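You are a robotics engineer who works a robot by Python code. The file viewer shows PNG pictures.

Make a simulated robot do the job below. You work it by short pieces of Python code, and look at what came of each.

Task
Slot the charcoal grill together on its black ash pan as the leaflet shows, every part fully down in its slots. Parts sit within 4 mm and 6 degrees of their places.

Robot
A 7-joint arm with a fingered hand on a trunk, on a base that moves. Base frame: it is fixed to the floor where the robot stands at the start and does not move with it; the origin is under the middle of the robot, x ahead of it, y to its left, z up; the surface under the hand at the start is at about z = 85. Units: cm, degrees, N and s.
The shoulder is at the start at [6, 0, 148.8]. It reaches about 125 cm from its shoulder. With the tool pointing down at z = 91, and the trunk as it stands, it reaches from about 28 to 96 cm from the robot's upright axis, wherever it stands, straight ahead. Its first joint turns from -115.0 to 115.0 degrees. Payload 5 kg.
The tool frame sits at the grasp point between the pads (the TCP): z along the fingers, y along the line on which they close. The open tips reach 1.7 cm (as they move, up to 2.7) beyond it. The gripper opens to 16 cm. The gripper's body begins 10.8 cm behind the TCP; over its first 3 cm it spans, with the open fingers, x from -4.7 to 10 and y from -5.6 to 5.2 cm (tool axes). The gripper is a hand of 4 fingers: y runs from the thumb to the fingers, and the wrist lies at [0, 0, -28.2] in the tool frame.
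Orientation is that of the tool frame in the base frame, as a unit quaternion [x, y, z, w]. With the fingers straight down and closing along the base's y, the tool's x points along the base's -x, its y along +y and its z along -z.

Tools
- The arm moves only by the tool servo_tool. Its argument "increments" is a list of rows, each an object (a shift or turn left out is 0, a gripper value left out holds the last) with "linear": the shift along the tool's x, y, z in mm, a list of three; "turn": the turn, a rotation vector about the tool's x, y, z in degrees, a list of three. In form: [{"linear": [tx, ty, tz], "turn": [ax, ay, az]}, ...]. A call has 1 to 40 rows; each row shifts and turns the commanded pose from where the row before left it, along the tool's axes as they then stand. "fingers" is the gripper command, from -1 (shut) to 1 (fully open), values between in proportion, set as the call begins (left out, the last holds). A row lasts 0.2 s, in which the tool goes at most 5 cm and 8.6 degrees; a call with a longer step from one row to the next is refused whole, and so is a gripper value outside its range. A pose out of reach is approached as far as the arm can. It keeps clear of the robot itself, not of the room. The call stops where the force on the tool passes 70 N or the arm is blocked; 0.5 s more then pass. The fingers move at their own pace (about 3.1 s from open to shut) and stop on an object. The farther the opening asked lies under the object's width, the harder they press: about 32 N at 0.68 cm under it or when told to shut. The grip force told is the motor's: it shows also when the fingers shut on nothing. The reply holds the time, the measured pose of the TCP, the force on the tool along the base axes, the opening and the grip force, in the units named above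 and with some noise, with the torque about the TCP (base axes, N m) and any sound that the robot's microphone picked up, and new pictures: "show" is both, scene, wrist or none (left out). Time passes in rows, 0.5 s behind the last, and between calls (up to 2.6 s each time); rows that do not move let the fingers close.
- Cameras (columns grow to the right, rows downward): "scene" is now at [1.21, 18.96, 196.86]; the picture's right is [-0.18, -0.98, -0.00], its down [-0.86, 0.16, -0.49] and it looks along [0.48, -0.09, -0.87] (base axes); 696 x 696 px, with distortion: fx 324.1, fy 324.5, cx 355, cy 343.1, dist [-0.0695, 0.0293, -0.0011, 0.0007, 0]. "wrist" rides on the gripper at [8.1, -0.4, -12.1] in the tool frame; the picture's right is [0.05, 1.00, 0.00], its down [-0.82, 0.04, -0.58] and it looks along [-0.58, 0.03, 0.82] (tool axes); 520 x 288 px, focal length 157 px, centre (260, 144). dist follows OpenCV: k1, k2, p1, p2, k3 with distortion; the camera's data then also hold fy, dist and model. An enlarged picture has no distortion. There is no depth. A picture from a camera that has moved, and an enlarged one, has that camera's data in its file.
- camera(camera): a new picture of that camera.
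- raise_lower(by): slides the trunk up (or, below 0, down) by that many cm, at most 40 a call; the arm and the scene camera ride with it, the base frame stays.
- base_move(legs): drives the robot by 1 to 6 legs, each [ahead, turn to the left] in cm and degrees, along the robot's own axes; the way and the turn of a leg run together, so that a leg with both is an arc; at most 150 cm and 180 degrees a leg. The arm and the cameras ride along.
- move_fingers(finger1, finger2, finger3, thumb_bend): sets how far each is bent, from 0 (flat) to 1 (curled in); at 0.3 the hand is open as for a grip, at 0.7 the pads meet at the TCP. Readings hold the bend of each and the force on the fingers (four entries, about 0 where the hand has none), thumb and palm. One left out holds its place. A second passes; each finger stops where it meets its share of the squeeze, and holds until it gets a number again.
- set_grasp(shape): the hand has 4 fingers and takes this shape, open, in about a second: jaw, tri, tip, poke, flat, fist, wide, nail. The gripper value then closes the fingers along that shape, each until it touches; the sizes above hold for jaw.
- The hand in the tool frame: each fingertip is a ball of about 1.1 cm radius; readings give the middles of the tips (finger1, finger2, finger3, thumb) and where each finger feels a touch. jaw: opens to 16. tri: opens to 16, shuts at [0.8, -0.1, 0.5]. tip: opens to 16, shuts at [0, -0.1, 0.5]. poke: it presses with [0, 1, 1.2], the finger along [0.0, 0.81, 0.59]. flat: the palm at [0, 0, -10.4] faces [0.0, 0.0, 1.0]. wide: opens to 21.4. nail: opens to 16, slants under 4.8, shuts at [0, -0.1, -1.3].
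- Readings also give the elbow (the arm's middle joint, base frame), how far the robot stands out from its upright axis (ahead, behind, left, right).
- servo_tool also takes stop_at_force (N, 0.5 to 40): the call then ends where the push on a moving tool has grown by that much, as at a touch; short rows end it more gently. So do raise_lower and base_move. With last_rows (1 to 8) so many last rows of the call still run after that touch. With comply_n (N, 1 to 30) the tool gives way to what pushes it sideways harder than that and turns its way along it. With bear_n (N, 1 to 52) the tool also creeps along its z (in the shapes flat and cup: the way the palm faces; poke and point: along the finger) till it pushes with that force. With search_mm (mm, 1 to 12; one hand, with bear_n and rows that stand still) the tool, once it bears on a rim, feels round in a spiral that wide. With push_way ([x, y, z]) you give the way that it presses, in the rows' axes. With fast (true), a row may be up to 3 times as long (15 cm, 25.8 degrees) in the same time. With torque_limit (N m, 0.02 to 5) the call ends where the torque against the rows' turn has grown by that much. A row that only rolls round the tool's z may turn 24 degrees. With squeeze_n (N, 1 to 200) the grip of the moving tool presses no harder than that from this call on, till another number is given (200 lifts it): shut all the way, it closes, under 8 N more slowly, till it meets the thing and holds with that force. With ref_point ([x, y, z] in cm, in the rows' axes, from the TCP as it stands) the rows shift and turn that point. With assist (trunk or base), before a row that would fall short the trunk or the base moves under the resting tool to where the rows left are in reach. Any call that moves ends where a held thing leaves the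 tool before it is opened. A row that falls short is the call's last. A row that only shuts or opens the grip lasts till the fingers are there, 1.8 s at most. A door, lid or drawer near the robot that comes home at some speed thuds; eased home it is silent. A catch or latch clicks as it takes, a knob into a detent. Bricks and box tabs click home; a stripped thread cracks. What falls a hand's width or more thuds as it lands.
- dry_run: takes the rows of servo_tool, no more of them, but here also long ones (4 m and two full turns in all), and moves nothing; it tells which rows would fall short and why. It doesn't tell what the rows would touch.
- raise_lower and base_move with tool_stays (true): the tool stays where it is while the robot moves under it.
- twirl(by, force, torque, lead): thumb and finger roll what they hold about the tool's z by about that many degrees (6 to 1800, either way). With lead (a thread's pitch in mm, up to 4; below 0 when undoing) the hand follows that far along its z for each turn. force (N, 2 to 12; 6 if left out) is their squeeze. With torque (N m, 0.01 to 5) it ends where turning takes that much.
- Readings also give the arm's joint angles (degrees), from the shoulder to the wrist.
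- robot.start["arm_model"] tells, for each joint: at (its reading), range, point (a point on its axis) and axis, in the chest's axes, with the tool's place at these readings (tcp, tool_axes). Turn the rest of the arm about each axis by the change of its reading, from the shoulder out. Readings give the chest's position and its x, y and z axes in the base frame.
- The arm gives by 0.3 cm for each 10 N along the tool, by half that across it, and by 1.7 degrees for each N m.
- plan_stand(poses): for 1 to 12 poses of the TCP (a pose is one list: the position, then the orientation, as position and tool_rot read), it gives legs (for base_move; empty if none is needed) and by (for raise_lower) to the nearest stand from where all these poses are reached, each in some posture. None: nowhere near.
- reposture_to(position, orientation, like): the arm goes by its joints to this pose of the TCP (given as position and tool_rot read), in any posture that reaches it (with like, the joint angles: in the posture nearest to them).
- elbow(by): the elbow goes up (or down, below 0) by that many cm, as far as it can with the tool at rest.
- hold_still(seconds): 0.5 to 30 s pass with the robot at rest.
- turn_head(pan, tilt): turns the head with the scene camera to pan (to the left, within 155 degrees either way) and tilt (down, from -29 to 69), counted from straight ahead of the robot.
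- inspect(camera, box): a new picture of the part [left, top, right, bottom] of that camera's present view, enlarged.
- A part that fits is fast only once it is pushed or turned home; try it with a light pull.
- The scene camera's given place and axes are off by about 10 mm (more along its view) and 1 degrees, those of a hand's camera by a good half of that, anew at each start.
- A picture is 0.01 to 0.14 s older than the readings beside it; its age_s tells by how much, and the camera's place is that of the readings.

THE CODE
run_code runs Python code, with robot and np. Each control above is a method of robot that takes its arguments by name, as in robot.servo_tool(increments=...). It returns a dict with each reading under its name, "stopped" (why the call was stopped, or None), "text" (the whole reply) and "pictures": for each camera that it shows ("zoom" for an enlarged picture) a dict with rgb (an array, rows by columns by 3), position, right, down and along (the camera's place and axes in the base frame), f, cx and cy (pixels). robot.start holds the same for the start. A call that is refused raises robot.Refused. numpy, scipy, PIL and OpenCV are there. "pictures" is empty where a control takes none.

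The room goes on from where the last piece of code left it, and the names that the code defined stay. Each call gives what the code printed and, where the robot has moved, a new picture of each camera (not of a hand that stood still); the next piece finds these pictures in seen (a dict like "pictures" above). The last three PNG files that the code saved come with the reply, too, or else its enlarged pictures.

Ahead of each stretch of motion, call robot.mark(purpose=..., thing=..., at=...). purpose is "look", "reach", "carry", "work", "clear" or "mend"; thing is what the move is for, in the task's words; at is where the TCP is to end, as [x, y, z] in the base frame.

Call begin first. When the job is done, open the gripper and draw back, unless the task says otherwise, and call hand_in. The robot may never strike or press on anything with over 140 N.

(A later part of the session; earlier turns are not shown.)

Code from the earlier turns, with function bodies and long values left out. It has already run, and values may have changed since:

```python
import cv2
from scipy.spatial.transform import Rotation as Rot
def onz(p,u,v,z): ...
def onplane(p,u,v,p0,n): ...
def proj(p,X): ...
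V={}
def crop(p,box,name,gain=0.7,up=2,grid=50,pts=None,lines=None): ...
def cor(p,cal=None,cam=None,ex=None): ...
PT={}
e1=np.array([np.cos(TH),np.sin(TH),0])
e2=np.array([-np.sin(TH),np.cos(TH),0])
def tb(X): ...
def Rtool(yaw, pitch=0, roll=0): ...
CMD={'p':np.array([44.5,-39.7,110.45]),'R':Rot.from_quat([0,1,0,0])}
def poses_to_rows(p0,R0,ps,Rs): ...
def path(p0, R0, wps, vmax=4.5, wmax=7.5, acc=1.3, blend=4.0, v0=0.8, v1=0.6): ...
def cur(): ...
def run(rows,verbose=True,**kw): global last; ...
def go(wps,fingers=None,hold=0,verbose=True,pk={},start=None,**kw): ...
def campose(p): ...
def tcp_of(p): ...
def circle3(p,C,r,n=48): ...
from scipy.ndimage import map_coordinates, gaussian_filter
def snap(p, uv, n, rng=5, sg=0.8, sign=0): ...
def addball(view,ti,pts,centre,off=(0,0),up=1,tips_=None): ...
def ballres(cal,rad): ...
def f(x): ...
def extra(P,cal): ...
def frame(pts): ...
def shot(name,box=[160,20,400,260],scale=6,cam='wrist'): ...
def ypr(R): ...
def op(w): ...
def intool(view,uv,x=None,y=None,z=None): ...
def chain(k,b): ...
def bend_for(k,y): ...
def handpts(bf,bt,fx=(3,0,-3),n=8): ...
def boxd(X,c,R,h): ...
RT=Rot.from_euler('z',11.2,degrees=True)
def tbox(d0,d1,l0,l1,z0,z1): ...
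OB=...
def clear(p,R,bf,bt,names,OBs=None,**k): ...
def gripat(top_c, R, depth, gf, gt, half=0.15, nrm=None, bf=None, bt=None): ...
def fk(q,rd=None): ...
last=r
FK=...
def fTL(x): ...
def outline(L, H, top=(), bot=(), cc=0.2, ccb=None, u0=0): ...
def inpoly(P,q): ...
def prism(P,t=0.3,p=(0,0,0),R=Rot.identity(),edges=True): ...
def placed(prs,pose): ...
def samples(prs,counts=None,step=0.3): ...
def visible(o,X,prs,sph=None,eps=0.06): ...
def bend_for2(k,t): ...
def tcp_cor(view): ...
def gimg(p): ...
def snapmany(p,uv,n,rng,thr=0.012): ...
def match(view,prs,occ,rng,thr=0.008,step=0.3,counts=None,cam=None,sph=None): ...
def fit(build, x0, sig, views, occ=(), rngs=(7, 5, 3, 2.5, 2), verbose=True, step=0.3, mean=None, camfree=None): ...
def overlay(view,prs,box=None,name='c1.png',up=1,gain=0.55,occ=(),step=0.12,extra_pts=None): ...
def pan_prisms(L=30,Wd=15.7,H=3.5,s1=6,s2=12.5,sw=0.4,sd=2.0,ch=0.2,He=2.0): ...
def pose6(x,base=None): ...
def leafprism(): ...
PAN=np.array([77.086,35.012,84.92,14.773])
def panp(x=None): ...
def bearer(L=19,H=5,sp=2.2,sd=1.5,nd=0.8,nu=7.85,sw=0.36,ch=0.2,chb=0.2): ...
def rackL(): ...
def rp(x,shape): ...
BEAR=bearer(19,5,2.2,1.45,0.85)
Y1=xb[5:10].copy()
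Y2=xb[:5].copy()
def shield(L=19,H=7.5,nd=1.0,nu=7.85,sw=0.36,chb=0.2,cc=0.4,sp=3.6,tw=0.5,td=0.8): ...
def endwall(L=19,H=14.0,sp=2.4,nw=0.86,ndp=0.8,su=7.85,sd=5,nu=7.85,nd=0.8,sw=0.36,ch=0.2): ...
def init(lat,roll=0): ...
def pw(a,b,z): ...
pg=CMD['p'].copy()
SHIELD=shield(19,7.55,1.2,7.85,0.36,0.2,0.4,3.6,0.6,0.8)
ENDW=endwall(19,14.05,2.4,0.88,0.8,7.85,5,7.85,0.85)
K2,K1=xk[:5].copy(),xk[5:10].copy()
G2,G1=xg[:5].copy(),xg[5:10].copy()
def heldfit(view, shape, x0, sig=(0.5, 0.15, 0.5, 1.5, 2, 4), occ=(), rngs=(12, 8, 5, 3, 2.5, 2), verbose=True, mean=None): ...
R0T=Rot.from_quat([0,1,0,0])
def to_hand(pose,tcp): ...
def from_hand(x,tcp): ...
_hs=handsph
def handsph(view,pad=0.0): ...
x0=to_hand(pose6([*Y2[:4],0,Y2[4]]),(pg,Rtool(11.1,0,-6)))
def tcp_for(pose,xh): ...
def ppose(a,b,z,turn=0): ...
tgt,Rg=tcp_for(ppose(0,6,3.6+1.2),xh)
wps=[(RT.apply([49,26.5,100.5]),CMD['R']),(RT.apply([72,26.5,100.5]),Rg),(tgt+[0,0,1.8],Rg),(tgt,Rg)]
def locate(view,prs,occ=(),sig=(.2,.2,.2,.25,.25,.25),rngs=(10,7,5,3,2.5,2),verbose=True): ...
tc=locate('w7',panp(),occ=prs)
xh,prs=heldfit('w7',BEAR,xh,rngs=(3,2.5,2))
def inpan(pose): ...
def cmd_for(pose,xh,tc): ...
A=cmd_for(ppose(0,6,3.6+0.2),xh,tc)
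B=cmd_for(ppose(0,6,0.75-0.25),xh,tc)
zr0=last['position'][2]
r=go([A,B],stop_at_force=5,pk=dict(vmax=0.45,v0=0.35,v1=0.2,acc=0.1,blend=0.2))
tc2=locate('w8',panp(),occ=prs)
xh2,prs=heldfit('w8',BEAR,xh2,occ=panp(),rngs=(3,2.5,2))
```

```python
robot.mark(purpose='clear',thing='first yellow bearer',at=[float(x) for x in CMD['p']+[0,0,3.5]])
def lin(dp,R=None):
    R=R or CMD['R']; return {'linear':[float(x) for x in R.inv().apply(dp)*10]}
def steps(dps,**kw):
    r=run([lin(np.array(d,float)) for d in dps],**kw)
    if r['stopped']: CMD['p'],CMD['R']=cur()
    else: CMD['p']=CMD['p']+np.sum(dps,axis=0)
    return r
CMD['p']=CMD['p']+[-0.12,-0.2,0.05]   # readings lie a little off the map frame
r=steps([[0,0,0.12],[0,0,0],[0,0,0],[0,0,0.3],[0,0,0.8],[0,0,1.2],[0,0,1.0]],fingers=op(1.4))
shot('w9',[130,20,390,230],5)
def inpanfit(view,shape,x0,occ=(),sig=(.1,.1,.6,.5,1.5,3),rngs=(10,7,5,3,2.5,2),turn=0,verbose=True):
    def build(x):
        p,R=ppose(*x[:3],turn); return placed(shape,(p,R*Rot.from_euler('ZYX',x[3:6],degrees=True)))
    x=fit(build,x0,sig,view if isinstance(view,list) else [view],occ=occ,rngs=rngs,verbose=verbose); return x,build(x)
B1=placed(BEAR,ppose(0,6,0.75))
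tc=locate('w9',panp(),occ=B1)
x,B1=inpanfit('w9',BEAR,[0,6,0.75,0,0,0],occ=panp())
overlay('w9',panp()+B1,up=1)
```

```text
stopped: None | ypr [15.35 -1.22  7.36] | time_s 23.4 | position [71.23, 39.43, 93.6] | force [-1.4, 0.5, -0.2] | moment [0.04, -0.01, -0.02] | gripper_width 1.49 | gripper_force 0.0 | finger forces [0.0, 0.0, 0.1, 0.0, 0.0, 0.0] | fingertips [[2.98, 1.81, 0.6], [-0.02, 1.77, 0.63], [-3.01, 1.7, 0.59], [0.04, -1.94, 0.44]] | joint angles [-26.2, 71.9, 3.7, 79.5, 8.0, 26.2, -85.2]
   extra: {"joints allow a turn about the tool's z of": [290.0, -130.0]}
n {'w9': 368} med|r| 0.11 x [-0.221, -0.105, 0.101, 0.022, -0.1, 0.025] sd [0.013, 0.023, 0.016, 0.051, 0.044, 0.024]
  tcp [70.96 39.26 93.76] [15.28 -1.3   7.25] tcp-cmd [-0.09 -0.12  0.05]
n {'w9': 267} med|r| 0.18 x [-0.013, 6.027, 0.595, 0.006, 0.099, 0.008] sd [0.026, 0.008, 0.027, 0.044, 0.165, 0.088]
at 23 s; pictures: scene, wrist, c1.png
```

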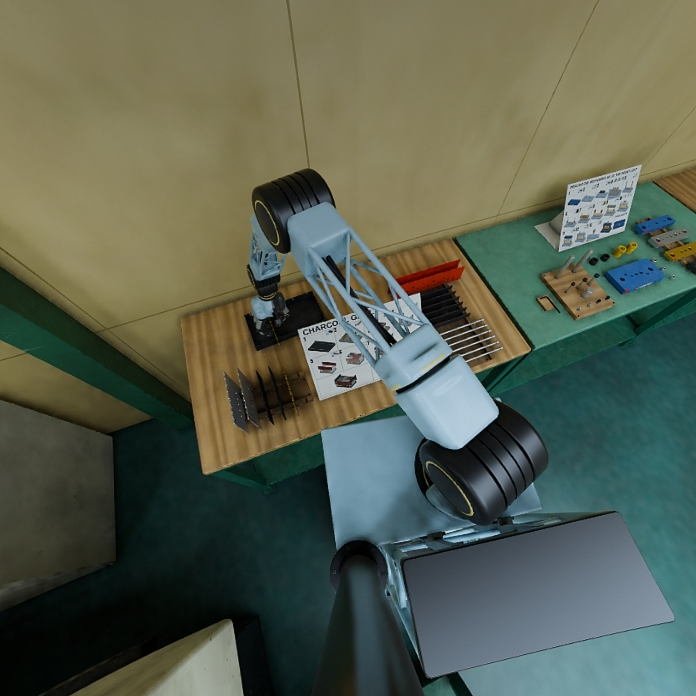

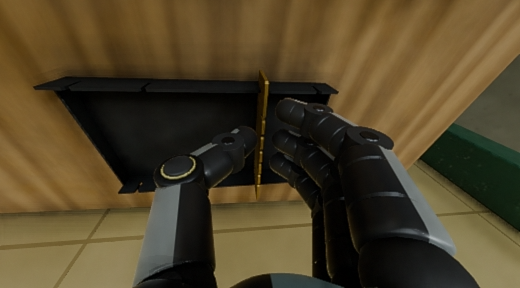

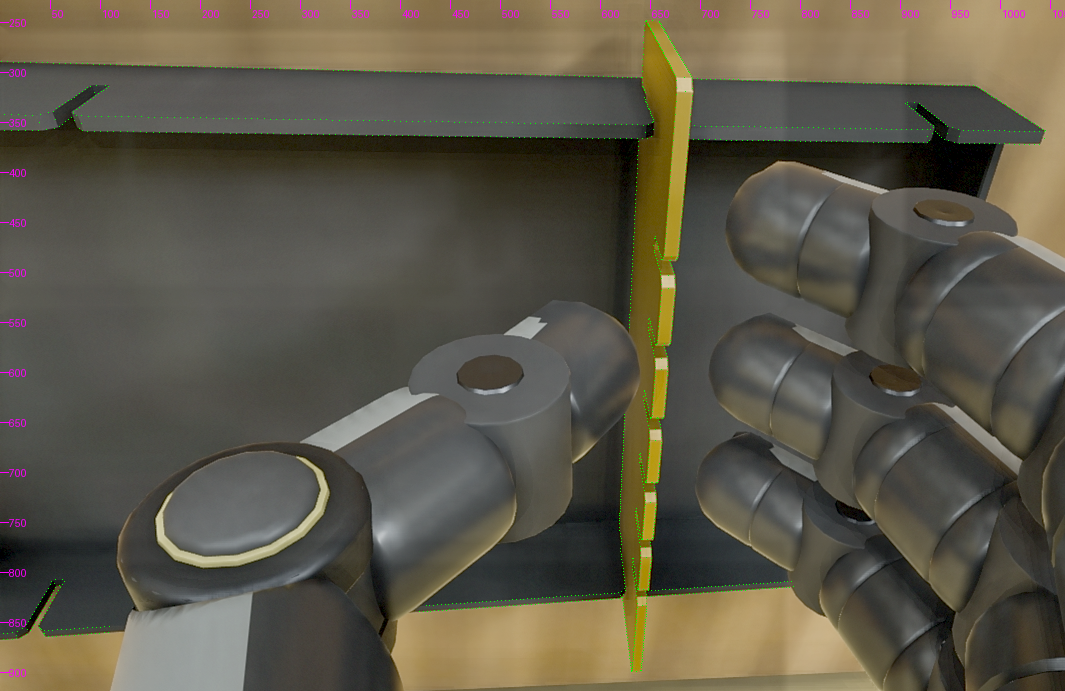

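```python
BEAR=bearer(19,5,2.2,1.45,1.0); B1=placed(BEAR,ppose(0,6,0.6))
a=intool('w7',(793,166+190),x=4.15); b=intool('w7',(752,333+190),x=1.15); c=intool('w7',(434,332+190),x=1.45); d=intool('w7',(191,458+190),x=1.7); print(a,b,c,d)
w=cor(V['w7'],ex=np.zeros(6)); p_,R_=tcp_of(V['w7'])
def tool2px(view,X):
    w=cor(V[view],ex=np.zeros(6)); p_,R_=tcp_of(V[view]); return proj(w,p_+R_.apply(X))
a=intool('w5',(652,284),x=4.15); b=intool('w5',(604,485),x=1.15); c=intool('w5',(222,484),x=1.45); print(a,b,c)
e=intool('w4',np.array((848,485))/0.9,x=4.15); f_=intool('w4',np.array((1075,611))/0.9,x=4.3); g=intool('w4',np.array((440,631))/0.9,x=1.45); h=intool('w4',np.array((220,750))/0.9,x=1.7); print(e,f_,g,h)
# key states: tip y -> chain
KEY={'f':[FK['f'][0.3],FK['f'][0.64],np.array([[3,-11.2],f_[1:],e[1:],[1.78,0.6]]),np.array([[3,-11.2],[4.9,-5.0],(a[1:]+b[1:])/2,[0.94,0.63]])],
     't':[FK['t'][0.3],FK['t'][0.64],np.array([[-4,-11.2],h[1:],g[1:],[-2.0,0.44]]),np.array([[-4,-11.2],[-5.25,-5.1],c[1:],[-1.08,0.32]])]}
_chain=chain
def chain(k,b):
    bs=[0.64,0.665,0.71]
    if b<=0.64: return _chain(k,b)
    K=KEY[k][1:]; i=0 if b<bs[1] else 1; t=(b-bs[i])/(bs[i+1]-bs[i]); return K[i]+(K[i+1]-K[i])*t
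def handpts(bf,bt,fx=(3,0,-3),n=8,bfs=None):
    P=[];Rr=[]
    for k,x,b in [('f',x,(bfs[i] if bfs else bf)) for i,x in enumerate(fx)]+[('t',0,bt)]:
        C=chain(k,b); rad=(1.2,1.1,1.08) if k=='f' else (1.45,1.35,1.32); sg=1 if k=='f' else -1
        for i,rr in enumerate(rad):
            for t in np.linspace(0,1,n): q=C[i]+(C[i+1]-C[i])*t; P.append([x,q[0],q[1]]); Rr.append(rr)
        for j in (1,2):
            rr=rad[j]-0.25; hw=(1.15 if k=='f' else 1.45)-0.25
            for an in np.linspace(0,2*np.pi,12,endpoint=False):
                for dx in (-hw,hw): P.append([x+dx,C[j][0]+rr*np.cos(an),C[j][1]+rr*np.sin(an)]); Rr.append(0.25)
        ax=C[3]-C[2]; ax/=np.linalg.norm(ax); do=sg*np.array([ax[1],-ax[0]]); sc=rad[2]/1.08
        for t in (0.3,0.65,1.0):
            for dx in (-.45,0,.45): q=C[3]+sc*(ax*t+do*0.9); P.append([x+dx,*q]); Rr.append(0.12)
    for x in (-2.7,0,2.7):
        for y in (-3.4,0,3.4):
            for z in (-12.5,-15): P.append([x,y,z]); Rr.append(2.3)
    P.append([8.5,-0.8,-13]); Rr.append(2.2)
    for z in (-19,-23,-28): P.append([0,0,z]); Rr.append(4.5 if z>-20 else 6)
    return np.array(P),np.array(Rr)
OB['railN']=tbox(46.2,47.7,18.5,47,85,87.4); OB['railF']=tbox(56.4,57.9,18.5,47,85,87.4)
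Y1top=np.array(Y1[:3])+[0,0,5]
for off in (0,-1.5,-2.6):
  for roll in (-14,-17,-20,-23):
        R=Rtool(11.1,0,roll); p,bf,bt,gap,dz=gripat(Y1top+e1*off,R,0.6,0.35,0.75)
        print(off,roll,p,'gap %.2f dz %.2f'%(gap,dz),clear(p,R,bf,bt,['k2','leaf','railN','railF']),clear(p,R,0.7,0.7,['k2']))
```

```text
[ 4.15  2.72 -1.83] [ 1.15  2.79 -1.64] [ 1.45 -2.28 -2.34] [ 1.7  -4.76 -5.36]
[ 4.15  2.91 -1.14] [ 1.15  2.93 -1.09] [ 1.45 -2.32 -1.85]
[ 4.15  3.63 -1.14] [ 4.3   5.07 -5.04] [ 1.45 -3.04 -1.83] [ 1.7  -5.39 -5.15]
0 -14 [46.08 35.15 90.04] gap 1.04 dz 0.76 {'k2': 0.06, 'leaf': -0.32, 'railN': 1.34, 'railF': 1.36} {'k2': 0.46}
0 -17 [46.09 35.13 89.95] gap 0.99 dz 0.95 {'k2': 0.26, 'leaf': -1.06, 'railN': 1.35, 'railF': 1.37} {'k2': 0.65}
0 -20 [46.09 35.11 89.85] gap 0.94 dz 1.15 {'k2': 0.45, 'leaf': -1.71, 'railN': 1.37, 'railF': 1.38} {'k2': 0.84}
0 -23 [46.09 35.09 89.75] gap 0.87 dz 1.33 {'k2': 0.59, 'leaf': -2.04, 'railN': 1.38, 'railF': 1.4} {'k2': 1.04}
-1.5 -14 [44.61 34.85 90.04] gap 1.04 dz 0.76 {'k2': 0.06, 'leaf': 0.21, 'railN': 1.04, 'railF': 2.56} {'k2': 0.46}
-1.5 -17 [44.62 34.83 89.95] gap 0.99 dz 0.95 {'k2': 0.26, 'leaf': -0.43, 'railN': 1.06, 'railF': 2.56} {'k2': 0.65}
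-1.5 -20 [44.62 34.82 89.85] gap 0.94 dz 1.15 {'k2': 0.45, 'leaf': -1.05, 'railN': 1.07, 'railF': 2.57} {'k2': 0.84}
-1.5 -23 [44.62 34.8  89.75] gap 0.87 dz 1.33 {'k2': 0.59, 'leaf': -1.66, 'railN': 1.09, 'railF': 2.58} {'k2': 1.04}
-2.6 -14 [43.53 34.64 90.04] gap 1.04 dz 0.76 {'k2': 0.07, 'leaf': 0.6, 'railN': 1.04, 'railF': 3.58} {'k2': 0.46}
-2.6 -17 [43.54 34.62 89.95] gap 0.99 dz 0.95 {'k2': 0.26, 'leaf': 0.17, 'railN': 0.99, 'railF': 3.58} {'k2': 0.65}
-2.6 -20 [43.54 34.6  89.85] gap 0.94 dz 1.15 {'k2': 0.45, 'leaf': -0.37, 'railN': 0.87, 'railF': 3.59} {'k2': 0.84}
-2.6 -23 [43.54 34.59 89.75] gap 0.87 dz 1.33 {'k2': 0.59, 'leaf': -0.85, 'railN': 0.76, 'railF': 3.6} {'k2': 1.04}
at 23 s; pictures: none, as the robot has not moved
```

```python
OB['B1']=(ppose(0,6,3.1)[0],ppose(0,6,3.1)[1],np.array([9.5,0.15,2.5]))
OB['g1']=tbox(42.55,61.55,43.6,44.35,85.4,99.5); OB['g2']=tbox(42.55,61.55,39.1,39.85,85.4,99.5)
def pathclear(wps,pk,bf,bt,names,**k):
    ps,Rs=path(CMD['p'],CMD['R'],wps,**pk); fine=[]
    prev=(CMD['p'],CMD['R'])
    for p,R in zip(ps,Rs):
        fine+=[((p+prev[0])/2,R),(p,R)]; prev=(p,R)
    c=[clear(p,R,bf,bt,names,**k) for p,R in fine]
    out={n:min(x[n] for x in c) for n in names}; print('rows',len(ps),'clearance',out); return out
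R=Rtool(11.1,0,-15); p,bf,bt,gap,dz=gripat(Y1top+e1*-2.95,R,0.65,0.38,0.65); print(p,gap,clear(p,R,bf,bt,['k2','leaf']),bf,bt)
CMD['p']=CMD['p']+(tc[0]-CMD['p'])*0.7
wps=[(RT.apply([74,26.5,96.5]),Rtool(13,0,-7)),(RT.apply([56,26.8,96.5]),Rtool(11.1,0,-7)),(p+[0,0,4.5]+e2*0.2,Rtool(11.1,0,-13)),(p+[0,0,2.0],R)]
pk=dict(vmax=3.6,acc=0.6,v0=0.8,v1=0.3,blend=[2,3,1.2])
c=pathclear(wps,pk,0.665,0.665,['leaf','k2','k1','B1','y1'])
```

```text
[43.18 34.62 89.97] 0.9457636279571979 {'k2': 0.09, 'leaf': 0.67} 0.667391304347826 0.6652173913043478
rows 15 clearance {'leaf': 0.88, 'k2': 0.46, 'k1': 4.78, 'B1': 2.08, 'y1': 0.61}
at 23 s; pictures: none, as the robot has not moved
```

```python
R=Rtool(11.1,0,-15.5); p,bf,bt,gap,dz=gripat(Y1top+e1*-2.95,R,0.65,0.38,0.65)
wps=[(RT.apply([73,27.8,97.0]),Rtool(13,0,-7)),(RT.apply([54,27.6,97.0]),Rtool(11.1,0,-7)),(p+[0,0,4.5]+e2*0.2,Rtool(11.1,0,-13)),(p+[0,0,2.0],R)]
c=pathclear(wps,pk,0.665,0.665,['leaf','k2','k1','B1','y1'])
robot.mark(purpose='reach',thing='second yellow bearer',at=[float(x) for x in p])
r=go(wps,pk=pk,hold=1)
shot('w10',[150,30,410,230],5)
LK=rp(K2,SHIELD)+rp(K1,SHIELD)+rp(G2,ENDW)+rp(G1,ENDW)
tc=locate('w10',rp(Y1,BEAR)+LK,occ=rackL()+[leafprism()])
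overlay('w10',rp(Y1,BEAR)+LK,occ=rackL(),box=[0,0,1300,1000],up=0.8)
print(clear(tc[0]+[0,0,-2],tc[1],bf,bt,['k2','leaf','y1']))
```

```text
rows 15 clearance {'leaf': 0.83, 'k2': 0.49, 'k1': 4.8, 'B1': 2.02, 'y1': 0.6}
stopped: None | ypr [10.76 -0.04 15.12] | time_s 26.9 | position [43.55, 34.89, 91.82] | force [0.0, -0.2, -0.4] | moment [-0.02, -0.02, 0.01] | gripper_width 1.49 | gripper_force 0.0 | finger forces [0.1, 0.0, 0.0, 0.0, 0.0, 0.0] | fingertips [[2.98, 1.81, 0.6], [-0.02, 1.77, 0.63], [-3.01, 1.7, 0.59], [0.04, -1.94, 0.44]] | joint angles [-18.3, 68.1, 17.5, 119.2, 7.9, -10.2, -84.2]
   extra: {"joints allow a turn about the tool's z of": [280.0, -210.0]}
   cmd [43.18 34.62 91.96] err [ 0.37  0.27 -0.14] rot err [-0.37 -0.11 -0.34]
n {'w10': 535} med|r| 0.31 x [-0.165, -0.117, 0.028, -0.069, -0.158, 0.008] sd [0.012, 0.015, 0.012, 0.063, 0.04, 0.018]
  tcp [43.29 34.74 91.84] [10.85 -0.04 14.98] tcp-cmd [ 0.11  0.12 -0.12]
{'k2': -0.02, 'leaf': 0.72, 'y1': 0.42}
at 27 s; pictures: scene, wrist, c1.png
```

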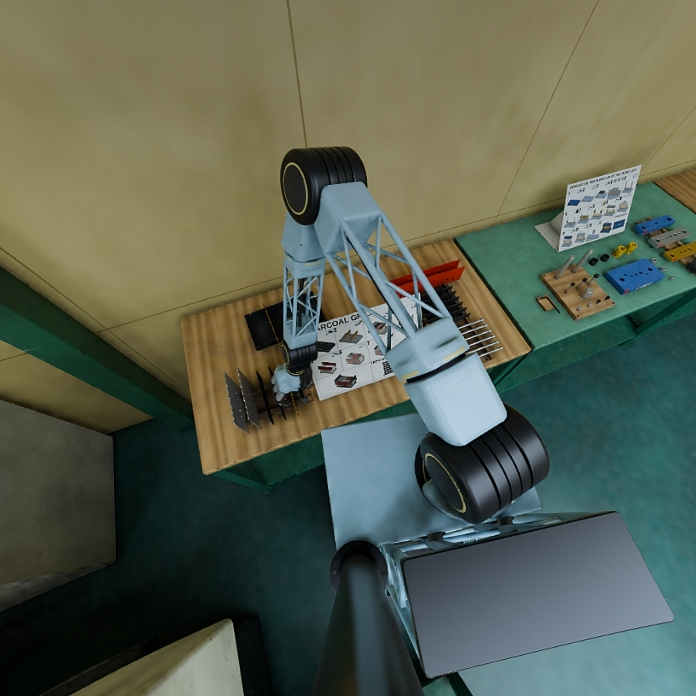

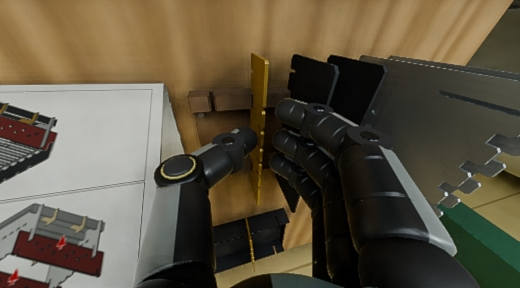

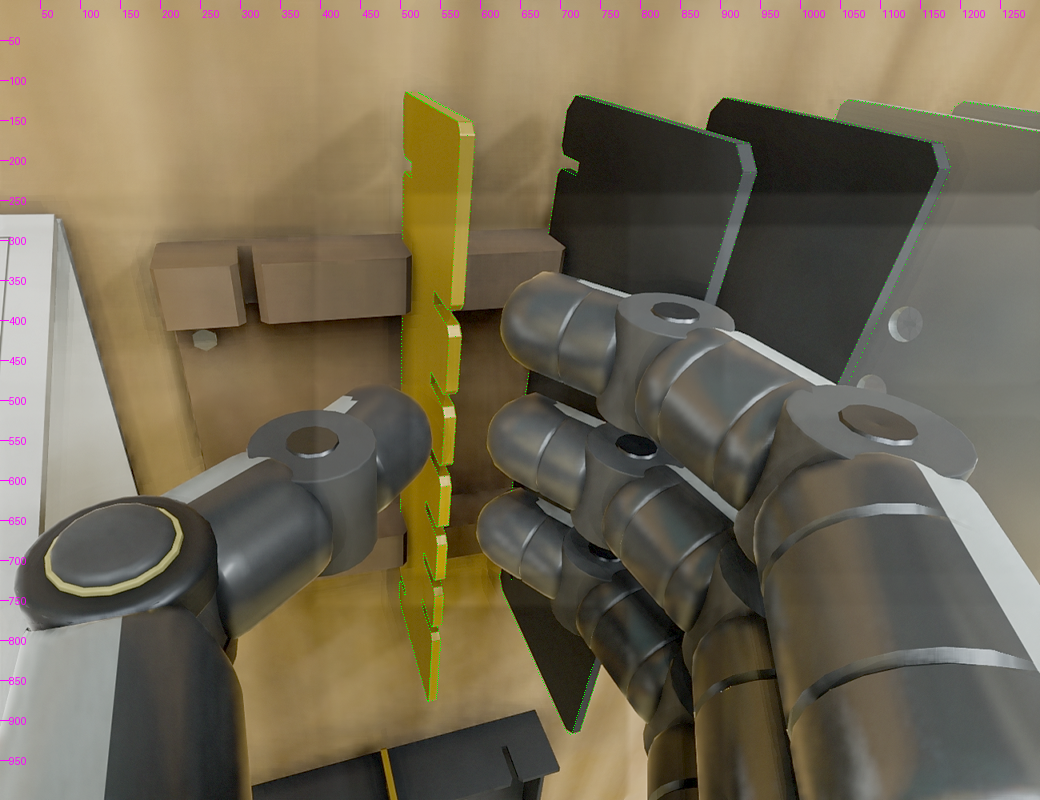

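```python
def corr(p,R,tc,k=1.0,kr=None):
    kr=k if kr is None else kr
    return np.array(p)-(tc[0]-CMD['p'])*k, Rot.from_rotvec(-(tc[1]*CMD['R'].inv()).as_rotvec()*kr)*R
pc,Rc=corr(p,R,tc,0.9,0.6)
r=go([(pc+[0,0,1.2],Rc),(pc,Rc)],stop_at_force=4,pk=dict(vmax=0.5,v0=0.5,v1=0.3,blend=0.3))
if not r['stopped']:
    r=run([{}],fingers=-1,squeeze_n=22)
    xh=to_hand(pose6([*Y1[:4],0,Y1[4]]),(p,R)); print(xh)
    robot.mark(purpose='carry',thing='second yellow bearer',at=[float(x) for x in tcp_for(ppose(0,-6,0.6),xh)[0]])
    r=go([(pc+[0,0,4],Rc)],pk=dict(vmax=1.0,acc=0.3,v0=0.4,v1=0.6))
    shot('w11',[205,35,310,240],6)
    xh,prs=heldfit('w11',BEAR,xh,rngs=(25,18,12,8,5,3,2.5,2),sig=(.5,.3,.5,1.5,2,6))
    overlay('w11',prs,up=1)
```

```text
stopped: None | ypr [11.22 -0.14 15.58] | time_s 28.2 | position [43.32, 34.83, 89.92] | force [0.0, -0.3, -0.3] | moment [0.01, -0.01, 0.01] | gripper_width 1.49 | gripper_force 0.0 | finger forces [0.1, 0.0, 0.0, 0.0, 0.0, 0.0] | fingertips [[2.98, 1.81, 0.6], [-0.02, 1.77, 0.63], [-3.01, 1.7, 0.59], [0.04, -1.94, 0.44]] | joint angles [-17.7, 70.4, 17.6, 118.2, 6.5, -11.3, -84.6]
   extra: {"joints allow a turn about the tool's z of": [260.0, -210.0]}
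   cmd [43.08 34.51 90.06] err [ 0.24  0.32 -0.14] rot err [-0.19 -0.21 -0.04]
stopped: None | ypr [11.22 -0.14 15.58] | time_s 29.6 | position [43.33, 34.81, 89.91] | force [0.1, -0.4, 0.0] | moment [0.03, -0.02, 0.03] | gripper_width 0.06 | gripper_force 22.0 | finger forces [5.6, 5.6, 6.6, 0.0, 18.1, 0.0] | fingertips [[2.95, 0.94, 0.59], [-0.07, 0.92, 0.59], [-3.01, 0.94, 0.63], [-0.04, -1.25, 0.27]] | joint angles [-17.7, 70.4, 17.6, 118.2, 6.5, -11.4, -84.6]
   extra: {'mean force': [-0.11, -0.05, 0.08], 'touch': [[2.95, 0.1, 0.38], [0.04, 0.1, 0.35], [-3.04, 0.11, 0.38], [-0.06, -0.23, 0.54]], "joints allow a turn about the tool's z of": [260.0, -210.0]}
[ -2.95  -0.94   4.37  -0.01  -0.   -15.46]
stopped: None | ypr [11.22 -0.14 15.58] | time_s 31.0 | position [43.38, 34.85, 94.1] | force [-0.6, -0.9, -2.3] | moment [-0.03, 0.07, 0.0] | gripper_width 0.0 | gripper_force 22.3 | finger forces [6.3, 5.7, 6.4, 0.0, 18.7, 0.0] | fingertips [[2.95, 0.94, 0.59], [-0.07, 0.92, 0.59], [-3.01, 0.94, 0.63], [0.03, -1.14, 0.26]] | joint angles [-17.7, 65.4, 18.0, 121.0, 6.9, -9.4, -83.4]
   extra: {'touch': [[2.99, 0.12, 0.41], [-0.04, 0.1, 0.35], [-2.99, 0.15, 0.53], [-0.04, -0.18, 0.51]], "joints allow a turn about the tool's z of": [300.0, -210.0]}
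   cmd [43.08 34.51 94.06] err [0.3  0.34 0.04] rot err [-0.19 -0.21 -0.04]
n {'w11': 276} med|r| 0.28 x [-2.862, -0.85, 4.543, -0.765, 1.359, -11.326] sd [0.01, 0.005, 0.012, 0.024, 0.086, 0.071]
at 31 s; pictures: scene, wrist, c1.png
```

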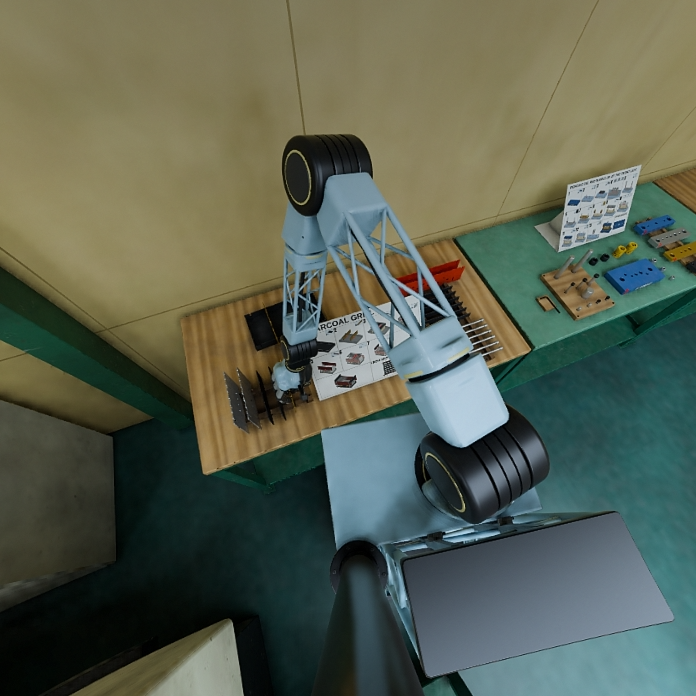

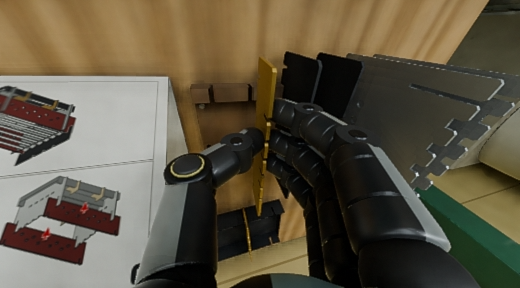

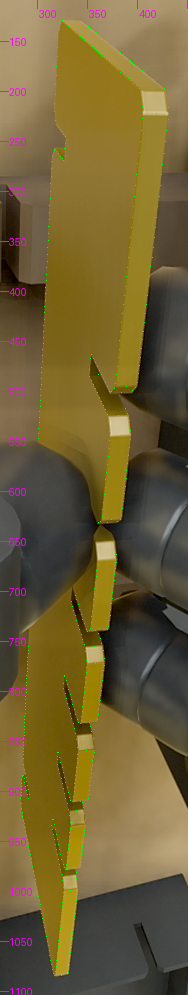

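```python
xh_e=xh.copy(); xh_e[5]=-10.3; xh_e[1]=-0.78
tgt,Rg=tcp_for(ppose(0,-6,3.6+1.2),xh_e); print(tgt,ypr(Rg))
wps=[(RT.apply([51,27.8,98.5]),Rtool(11.1,0,-8)),(RT.apply([76,27.8,98.5]),Rtool(14,0,-8)),(tgt+[0,0,3.5],Rg),(tgt,Rg)]
pk=dict(vmax=3.4,acc=0.5,v0=0.6,v1=0.3,blend=[2,6,2.5])
c=pathclear(wps,pk,0.7,0.7,['leaf','k2','k1','B1'])
def partclear(wps,pk,shape,xh,names):
    X=samples(shape,None,1.0)[0]; ps,Rs=path(CMD['p'],CMD['R'],wps,**pk); out={n:99 for n in names}; prev=CMD['p']
    for p,R in zip(ps,Rs):
        for q in ((p+prev)/2,p):
            a,B=from_hand(xh,(q,R)); Y=a+B.apply(X)
            for n in names: out[n]=min(out[n],round(float(boxd(Y,*OB[n]).min()),2))
        prev=p
    print('part clearance',out); return out
c2_=partclear(wps,pk,BEAR,xh,['leaf','k2','B1'])
def measure(view,shape,xh,ref,box=[150,30,400,250],scale=5,occ=(),rngs=(12,8,5,3,2.5,2),show_=True,up=0.9,turn=0,hsig=(.5,.2,.5,1.5,2,4)):
    shot(view,box,scale)
    xh,prs=heldfit(view,shape,xh,occ=list(ref)+list(occ),rngs=rngs,verbose=False,sig=hsig)
    tc=locate(view,ref,occ=prs+list(occ))
    xh,prs=heldfit(view,shape,xh,occ=list(ref)+list(occ),rngs=(3,2.5,2),sig=hsig)
    p,R=from_hand(xh,tc); print('part in pan',inpan((p,R*Rot.from_euler('z',-turn,degrees=True))))
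    if show_: overlay(view,ref+prs,up=up,occ=occ)
    return xh,tc
if min(c.values())>0.9 and min(c2_.values())>0.8:
    r=go(wps,pk=pk,hold=1)
    xh,tc=measure('w12',BEAR,xh_e,panp()+B1)
```

```text
[75.75 28.38 94.25] [15.28 -1.47 10.28]
rows 21 clearance {'leaf': 1.91, 'k2': 2.09, 'k1': 5.86, 'B1': 5.6}
part clearance {'leaf': 8.52, 'k2': 2.4, 'B1': 3.04}
stopped: None | ypr [14.85 -1.55 10.09] | time_s 35.8 | position [76.05, 28.61, 94.15] | force [-0.6, 0.6, -1.5] | moment [-0.04, 0.06, 0.01] | gripper_width 0.0 | gripper_force 21.9 | finger forces [6.4, 5.7, 6.9, 0.0, 19.2, 0.0] | fingertips [[3.02, 1.01, 0.62], [-0.07, 0.92, 0.59], [-3.0, 0.87, 0.57], [0.03, -1.22, 0.43]] | joint angles [-13.5, 71.8, 7.7, 79.9, 6.0, 26.9, -94.5]
   extra: {'touch': [[3.09, 0.22, 0.52], [0.01, 0.12, 0.51], [-3.0, 0.0, 0.53], [-0.03, -0.17, 0.48]], "joints allow a turn about the tool's z of": [300.0, -120.0]}
   cmd [75.75 28.38 94.25] err [ 0.3   0.23 -0.1 ] rot err [-0.17 -0.12 -0.43]
n {'w12': 174} med|r| 0.27 x [-0.02, 0.062, -0.076, -0.194, -0.064, 0.038] sd [0.048, 0.046, 0.032, 0.131, 0.145, 0.041]
  tcp [76.18 28.7  94.15] [14.85 -1.46  9.85] tcp-cmd [ 0.43  0.31 -0.11]
n {'w12': 280} med|r| 0.23 x [-2.863, -0.762, 4.586, -1.698, 1.26, -9.115] sd [0.012, 0.006, 0.014, 0.027, 0.105, 0.076]
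part in pan [ 0.5  -5.84  4.65 -1.38  0.07  0.78]
at 36 s; pictures: scene, wrist, c1.png
```

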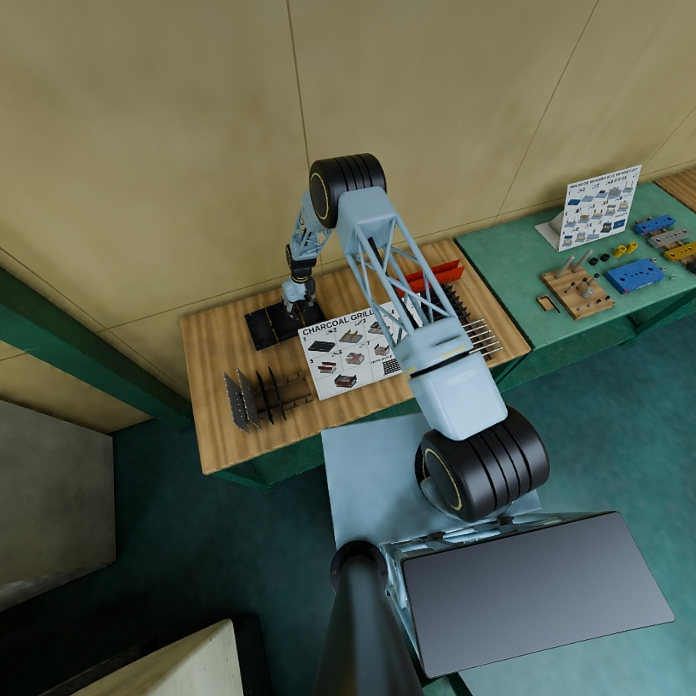

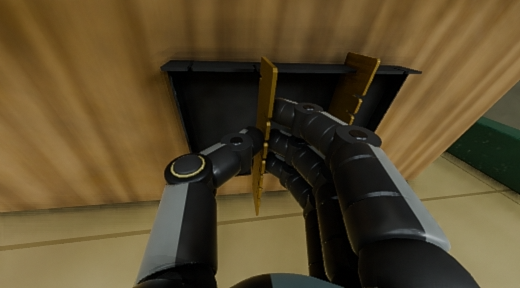

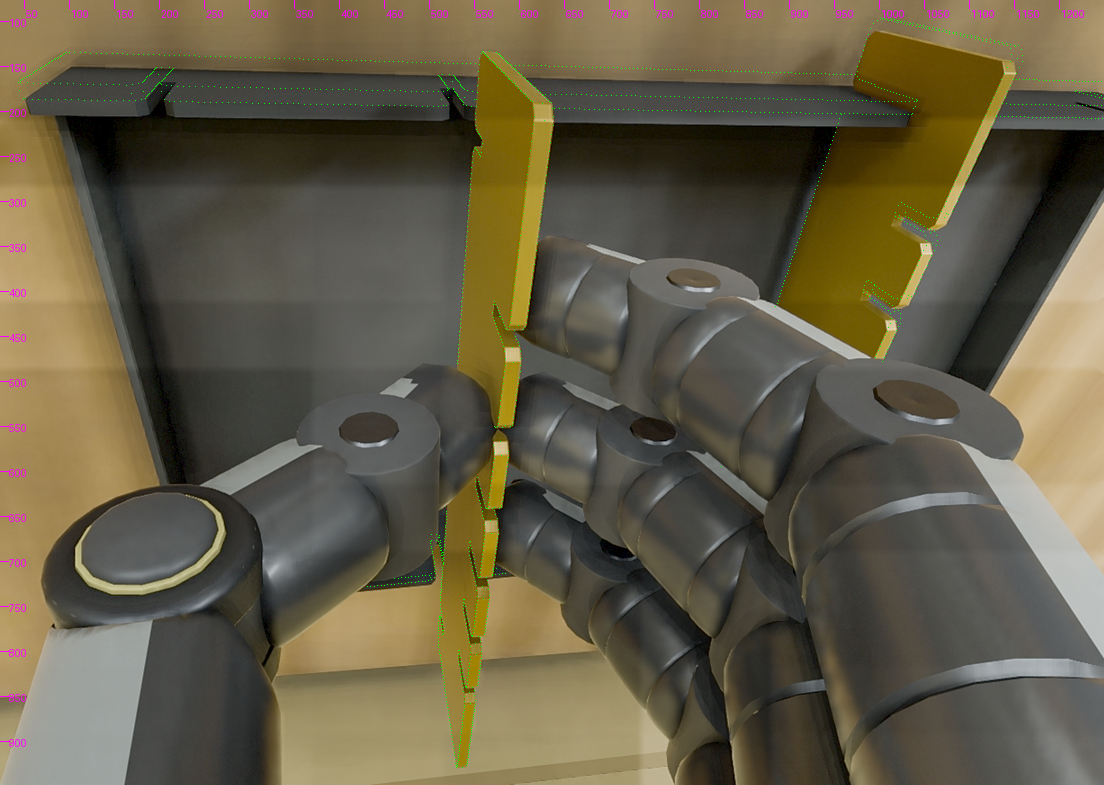

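```python
def gradmaps(p,sg=1.5):
    key='_gr%g'%sg
    if key not in p:
        g=gaussian_filter((p['rgb']/255.)**0.6,(sg,sg,0)).astype(np.float32); gx=np.gradient(g,axis=1); gy=np.gradient(g,axis=0)
        p[key]=np.stack([(gx*gx).mean(2),(gx*gy).mean(2),(gy*gy).mean(2)],-1).astype(np.float32)
    return p[key]
def edgescore(view,w,X,n,sg=1.5):
    G=gradmaps(V[view],sg); sh=X.shape[:-1]; uv=(proj(w,X.reshape(-1,3))-0.5).reshape(*sh,2).astype(np.float32)
    T=cv2.remap(G,uv[...,0],uv[...,1],cv2.INTER_LINEAR); e=T[...,0]*n[:,0]**2+2*T[...,1]*n[:,0]*n[:,1]+T[...,2]*n[:,1]**2; t=T[...,0]+T[...,2]-e
    return np.minimum(np.sqrt(np.maximum(e-t,0)),0.02).mean(-1)/0.02
def vispts(view,prs,occ,w=None,step=0.3):
    w=w or cor(V[view]); X,D,_=samples(prs,None,step); H,W=w['rgb'].shape[:2]; uv=proj(w,X)
    ok=(uv[:,0]>5)&(uv[:,0]<W-5)&(uv[:,1]>5)&(uv[:,1]<H-5)&((X-w['position'])@w['along']>1); X,D=X[ok],D[ok]
    k=visible(w['position'],X,list(prs)+list(occ),handsph(view)); X,D=X[k],D[k]
    t=proj(w,X+0.05*D)-proj(w,X); t/=np.maximum(np.linalg.norm(t,axis=1),1e-9)[:,None]; return X,np.stack([-t[:,1],t[:,0]],1)
def coarse(view,prs,occ=(),span=(0.7,0.7,0.3),st=(0.05,0.05,0.1)):
    w=cor(V[view]); X,n=vispts(view,prs,occ); g=np.stack(np.meshgrid(*[np.arange(-s,s+1e-6,d) for s,d in zip(span,st)],indexing='ij'),-1).reshape(-1,3)
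    if len(X)>500: k=np.linspace(0,len(X)-1,500).astype(int); X,n=X[k],n[k]
    sc=np.concatenate([edgescore(view,w,X[None]+g[i:i+1000,None,:],n,2.0) for i in range(0,len(g),1000)]); i=sc.argmax(); return g[i],sc[i]
def score(view,prs,occ=()):
    X,n=vispts(view,prs,occ); return float(edgescore(view,cor(V[view]),X[None],n,1.0)[0])
def locate(view,prs,occ=(),sig=(.25,.25,.25,.2,.2,.2),rngs=(6,4,3,2.5,2),verbose=True):
    V[view]['ex']=np.array([-0.15,-0.1,0.05,0,-0.1,0.]); d,sc=coarse(view,prs,occ); V[view]['ex'][:3]-=d
    fit(lambda x:prs,[],[],[view],occ=occ,rngs=rngs,camfree=list(sig),verbose=verbose)
    p_,R_=tcp_cor(view)
    if verbose: print('  score %.2f'%score(view,prs,occ),'tcp',p_,ypr(R_),'tcp-cmd',p_-CMD['p'])
    return p_,R_
_,prs=heldfit('w12',BEAR,xh,rngs=(2,),verbose=False)
tc=locate('w12',panp()+B1,occ=prs)
xh,prs=heldfit('w12',BEAR,xh,occ=panp(),rngs=(3,2.5,2)); print('part in pan',inpan(from_hand(xh,tc)))
overlay('w12',panp()+B1+prs,up=0.9)
```

```text
n {'w12': 440} med|r| 0.16 x [-0.347, -0.022, -0.048, -0.225, -0.166, 0.002] sd [0.017, 0.029, 0.017, 0.079, 0.05, 0.019]
  score 0.86 tcp [75.88 28.6  94.19] [14.81 -1.55  9.8 ] tcp-cmd [ 0.13  0.22 -0.07]
n {'w12': 280} med|r| 0.23 x [-2.863, -0.762, 4.586, -1.698, 1.26, -9.116] sd [0.011, 0.006, 0.014, 0.027, 0.105, 0.076]
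part in pan [ 0.19 -5.86  4.7  -1.42 -0.02  0.72]
at 36 s; pictures: c1.png
```

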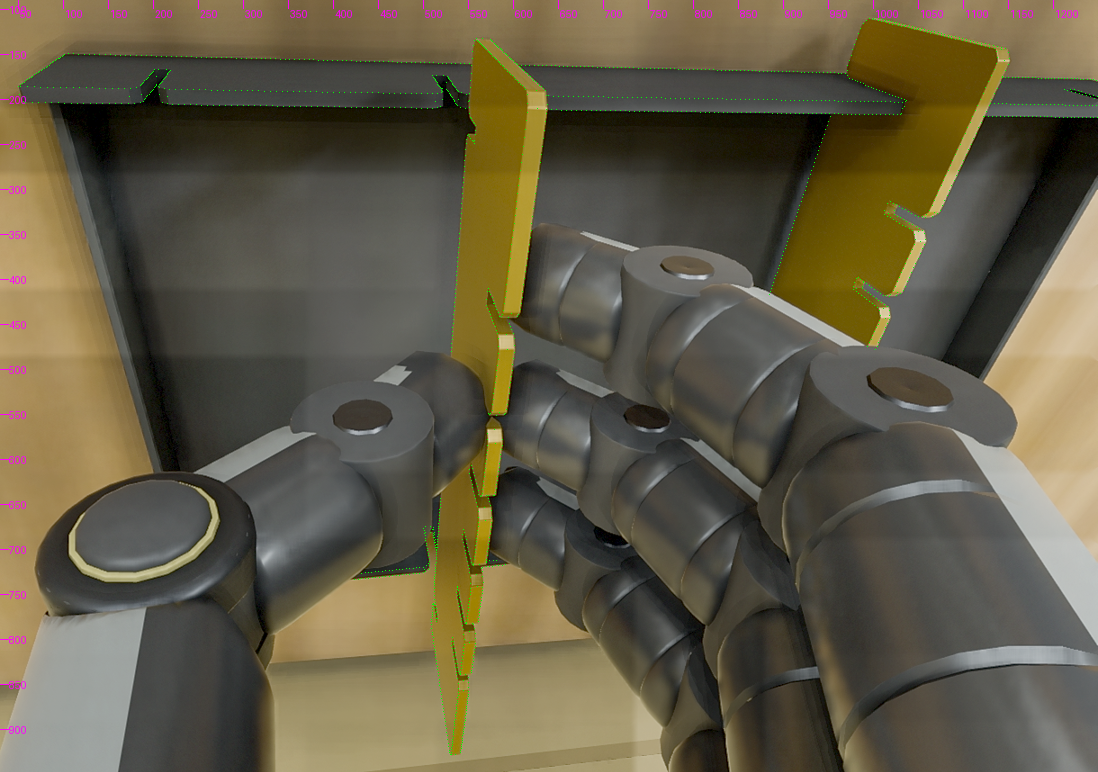

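```python
def cmd_for(pose,xh,tc,kr=0.3):
    p,R=tcp_for(pose,xh); Rm=Rot.from_quat(last['tool_rot'])
    lag=(Rm*CMD['R'].inv()).as_rotvec()   # tracking error that fades
    Rc=Rot.from_rotvec(lag*(1-kr))*(R*tc[1].inv())*CMD['R']
    return CMD['p']+(p-tc[0]),Rc
_go=go
def go(wps,fingers=None,hold=0,verbose=True,pk={},start=None,**kw):
    p0,R0=start or (CMD['p'],CMD['R'])
    ps,Rs=path(p0,R0,wps,**pk); rows=poses_to_rows(p0,R0,ps,Rs)+[{}]*hold
    assert len(rows)<=40,len(rows)
    if fingers is not None: kw['fingers']=float(fingers)
    off=np.array(last['position'])-p0
    r=run(rows,verbose=verbose,**kw)
    if r['stopped']:
        X=np.array(r['position'])-off; Q=np.array([p0]+ps); best=(1e9,)
        for i in range(len(ps)):
            d=Q[i+1]-Q[i]; t=np.clip((X-Q[i])@d/max(d@d,1e-9),0,1); e=np.linalg.norm(Q[i]+t*d-X)
            if e<best[0]: best=(e,Q[i]+t*d,Rs[i])
        CMD['p'],CMD['R']=best[1],best[2]
    else: CMD['p'],CMD['R']=np.array(ps[-1]),Rs[-1]
    if verbose: print('   cmd',CMD['p'],'err',np.array(r['position'])-CMD['p'],'rot err',np.degrees((Rot.from_quat(r['tool_rot'])*CMD['R'].inv()).as_rotvec()))
    return r
def show(r,keys=('time_s','position','force','moment','gripper_width','gripper_force','finger forces','fingertips','touch')):
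    s=r.get('stopped'); print('stopped:',s[:60] if s else None,'| ypr',ypr(Rot.from_quat(r['tool_rot'])),'|',' | '.join(f'{k} {r[k]}' for k in keys if k in r))
    ex=[k for k in r if k not in robot.start and k not in('text','touch',"joints allow a turn about the tool's z of") and not k.startswith('stopped')]
    if ex: print('   extra:',{k:r[k] for k in ex})
A=cmd_for(ppose(0,-6,3.6+0.3),xh,tc); B=cmd_for(ppose(0,-6,0.6-0.15),xh,tc); print(A[0],B[0],ypr(A[1]))
zr0=last['position'][2]
r=go([A,B],stop_at_force=5,pk=dict(vmax=0.45,v0=0.3,v1=0.2,acc=0.1,blend=0.2))
print('went down',zr0-r['position'][2],'expected',4.7-0.6)
xh2,tc2=measure('w13',BEAR,xh,panp()+B1)
```

```text
[75.61 28.19 93.46] [75.61 28.19 90.01] [16.42 -1.48  9.43]
stopped: None | ypr [16.25 -1.68  9.27] | time_s 38.4 | position [75.96, 28.44, 90.12] | force [0.4, 1.3, -1.0] | moment [0.01, 0.04, 0.02] | gripper_width 0.0 | gripper_force 22.2 | finger forces [6.7, 6.3, 7.9, 0.0, 18.8, 0.1] | fingertips [[3.02, 1.01, 0.62], [-0.07, 0.92, 0.59], [-3.0, 0.87, 0.57], [-0.04, -1.13, 0.41]] | touch [[3.08, 0.24, 0.47], [0.06, 0.08, 0.5], [-2.99, -0.04, 0.56], [0.03, -0.22, 0.47]]
   cmd [75.61 28.19 90.01] err [0.35 0.25 0.11] rot err [-0.1  -0.24 -0.17]
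went down 4.030000000000001 expected 4.1000000000000005
n {'w13': 363} med|r| 0.17 x [-0.164, -0.054, -0.147, 0.037, -0.264, 0.006] sd [0.009, 0.02, 0.015, 0.063, 0.031, 0.022]
  score 0.87 tcp [75.7  28.32 90.12] [16.11 -1.72  9.18] tcp-cmd [0.09 0.13 0.11]
n {'w13': 256} med|r| 0.21 x [-2.886, -0.644, 4.598, -1.593, 1.163, -7.657] sd [0.013, 0.006, 0.015, 0.029, 0.114, 0.078]
part in pan [-0.02 -5.95  0.64 -0.05 -0.32  1.57]
at 38 s; pictures: scene, wrist, c1.png
```

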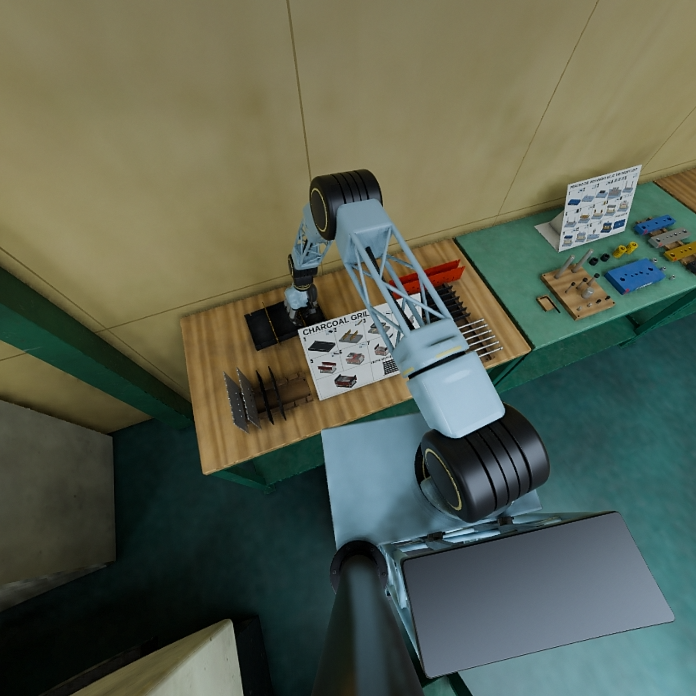

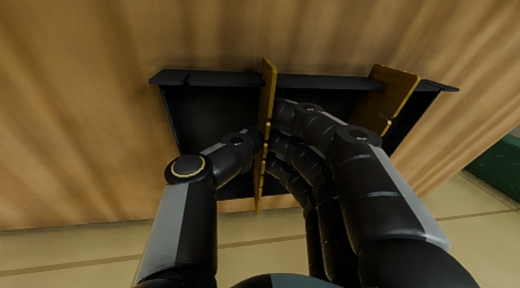

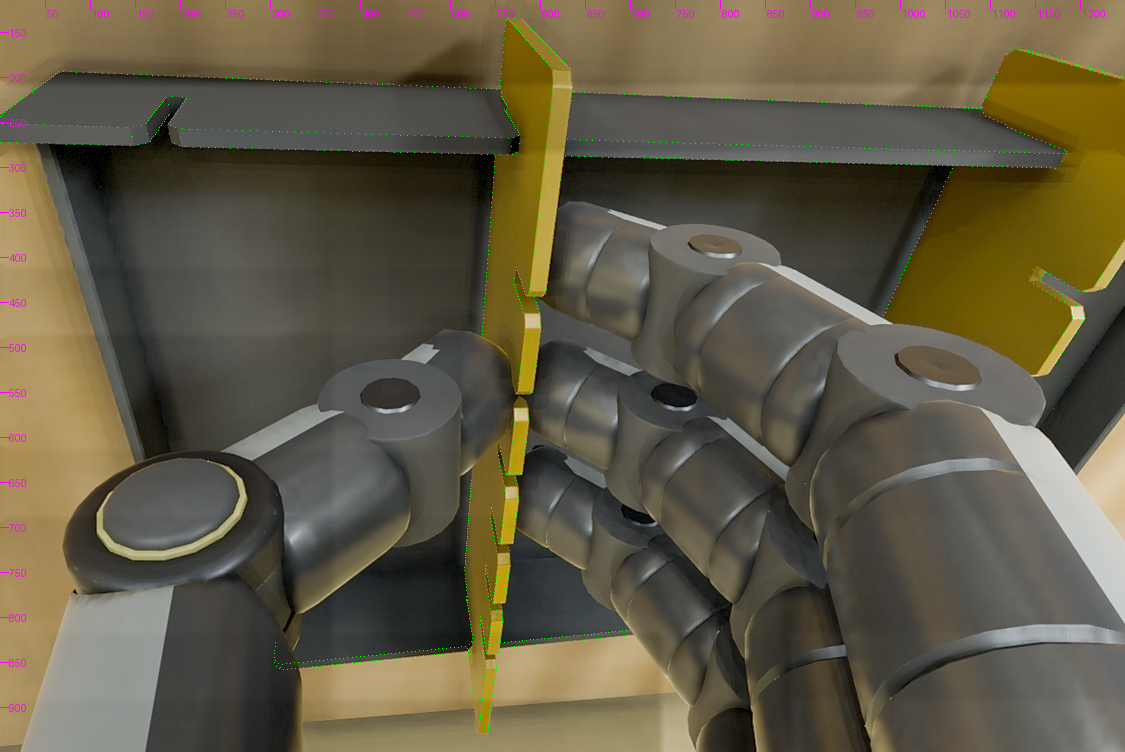

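```python
B2=placed(BEAR,ppose(0,-6,0.6))
for n in ['b1L','b1R','b2R','b6R','r1L','r1R','r5L','r6R','h1','h2','h9','scrL','scrR']: print(n,PT[n],tb(PT[n]))
w=cor(V['w0']); d1=tb(PT['b1L'])[0]-0.15; lc=(tb(PT['b1L'])[1]+tb(PT['b1R'])[1])/2
crop(w,[540,520,1000,700],'c1.png',up=3.2,gain=0.5)
for n,uv in [('topR',(557,628)),('botR',(558,591)),('notchR top',(635,585)),('notchR bot',(633,580)),('notchL top',(879,560)),('botL',(961,545))]:
    print(n,tb(onplane(w,*uv,RT.apply([d1,0,0]),e1))-[0,lc,0])
d2=tb(PT['h1'])[0]
for n,uv in [('red botR',(498,833)),('topR',(490,963)),('slot top',(515,963)),('slot bot',(516,929)),('bslot mouth',(563,828)),('bslot end',(563,877)),('bslotL end',(994,838)),('bslotL mouth',(977,790))]:
    print(n,tb(onplane(w,*uv,RT.apply([d2,0,0]),e1))-[0,lc,0])
for n,uv,z in [('rail tl',(961,113),87.4),('rail tr',(1008,109),87.4),('railR',(491,187),87.4),('railR2',(536,181),87.4)]: print(n,tb(onz(w,*uv,z))-[0,lc,0])
print(lc)
```

```text
b1L [ 62.6  -20.13  88.34] [ 57.47 -31.95  88.34]
b1R [ 66.4  -39.64  88.35] [ 57.4  -51.83  88.35]
b2R [ 69.34 -39.08  88.35] [ 60.38 -51.85  88.35]
b6R [ 81.1  -36.75  88.34] [ 72.37 -51.87  88.34]
r1L [ 44.16 -20.22  87.34] [ 39.37 -28.44  87.34]
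r1R [ 49.29 -46.54  87.35] [ 39.26 -55.26  87.35]
r5L [ 55.11 -18.05  87.35] [ 50.53 -28.46  87.35]
r6R [ 62.89 -43.82  87.34] [ 53.14 -55.25  87.34]
h1 [ 81.12 -16.86  88.46] [ 76.27 -32.36  88.46]
h2 [ 81.6  -19.21  90.26] [ 76.28 -34.76  90.26]
h9 [ 84.79 -35.7   88.46] [ 76.2  -51.55  88.46]
scrL [ 43.84 -27.17  85.56] [ 37.7  -35.2   85.56]
scrR [ 46.41 -40.25  85.56] [ 37.67 -48.54  85.56]
topR [57.32 -9.93 88.33]
botR [57.32 -9.9  85.52]
notchR top [57.32 -5.99 85.76]
notchR bot [57.32 -6.07 85.35]
notchL top [57.32  5.95 86.05]
botL [57.32  9.99 85.64]
red botR [ 76.27 -16.72  85.41]
topR [ 76.27 -16.65  94.  ]
slot top [ 76.27 -15.23  94.12]
slot bot [ 76.27 -15.27  92.08]
bslot mouth [ 76.27 -12.57  85.51]
bslot end [ 76.27 -12.56  88.99]
bslotL end [76.27 12.43 89.03]
bslotL mouth [76.27 12.64 85.64]
rail tl [36.73  7.54 87.4 ]
rail tr [36.84  9.15 87.4 ]
railR [36.76 -9.1  87.4 ]
railR2 [36.79 -7.45 87.4 ]
-41.89398057323561
at 38 s; pictures: c1.png
```

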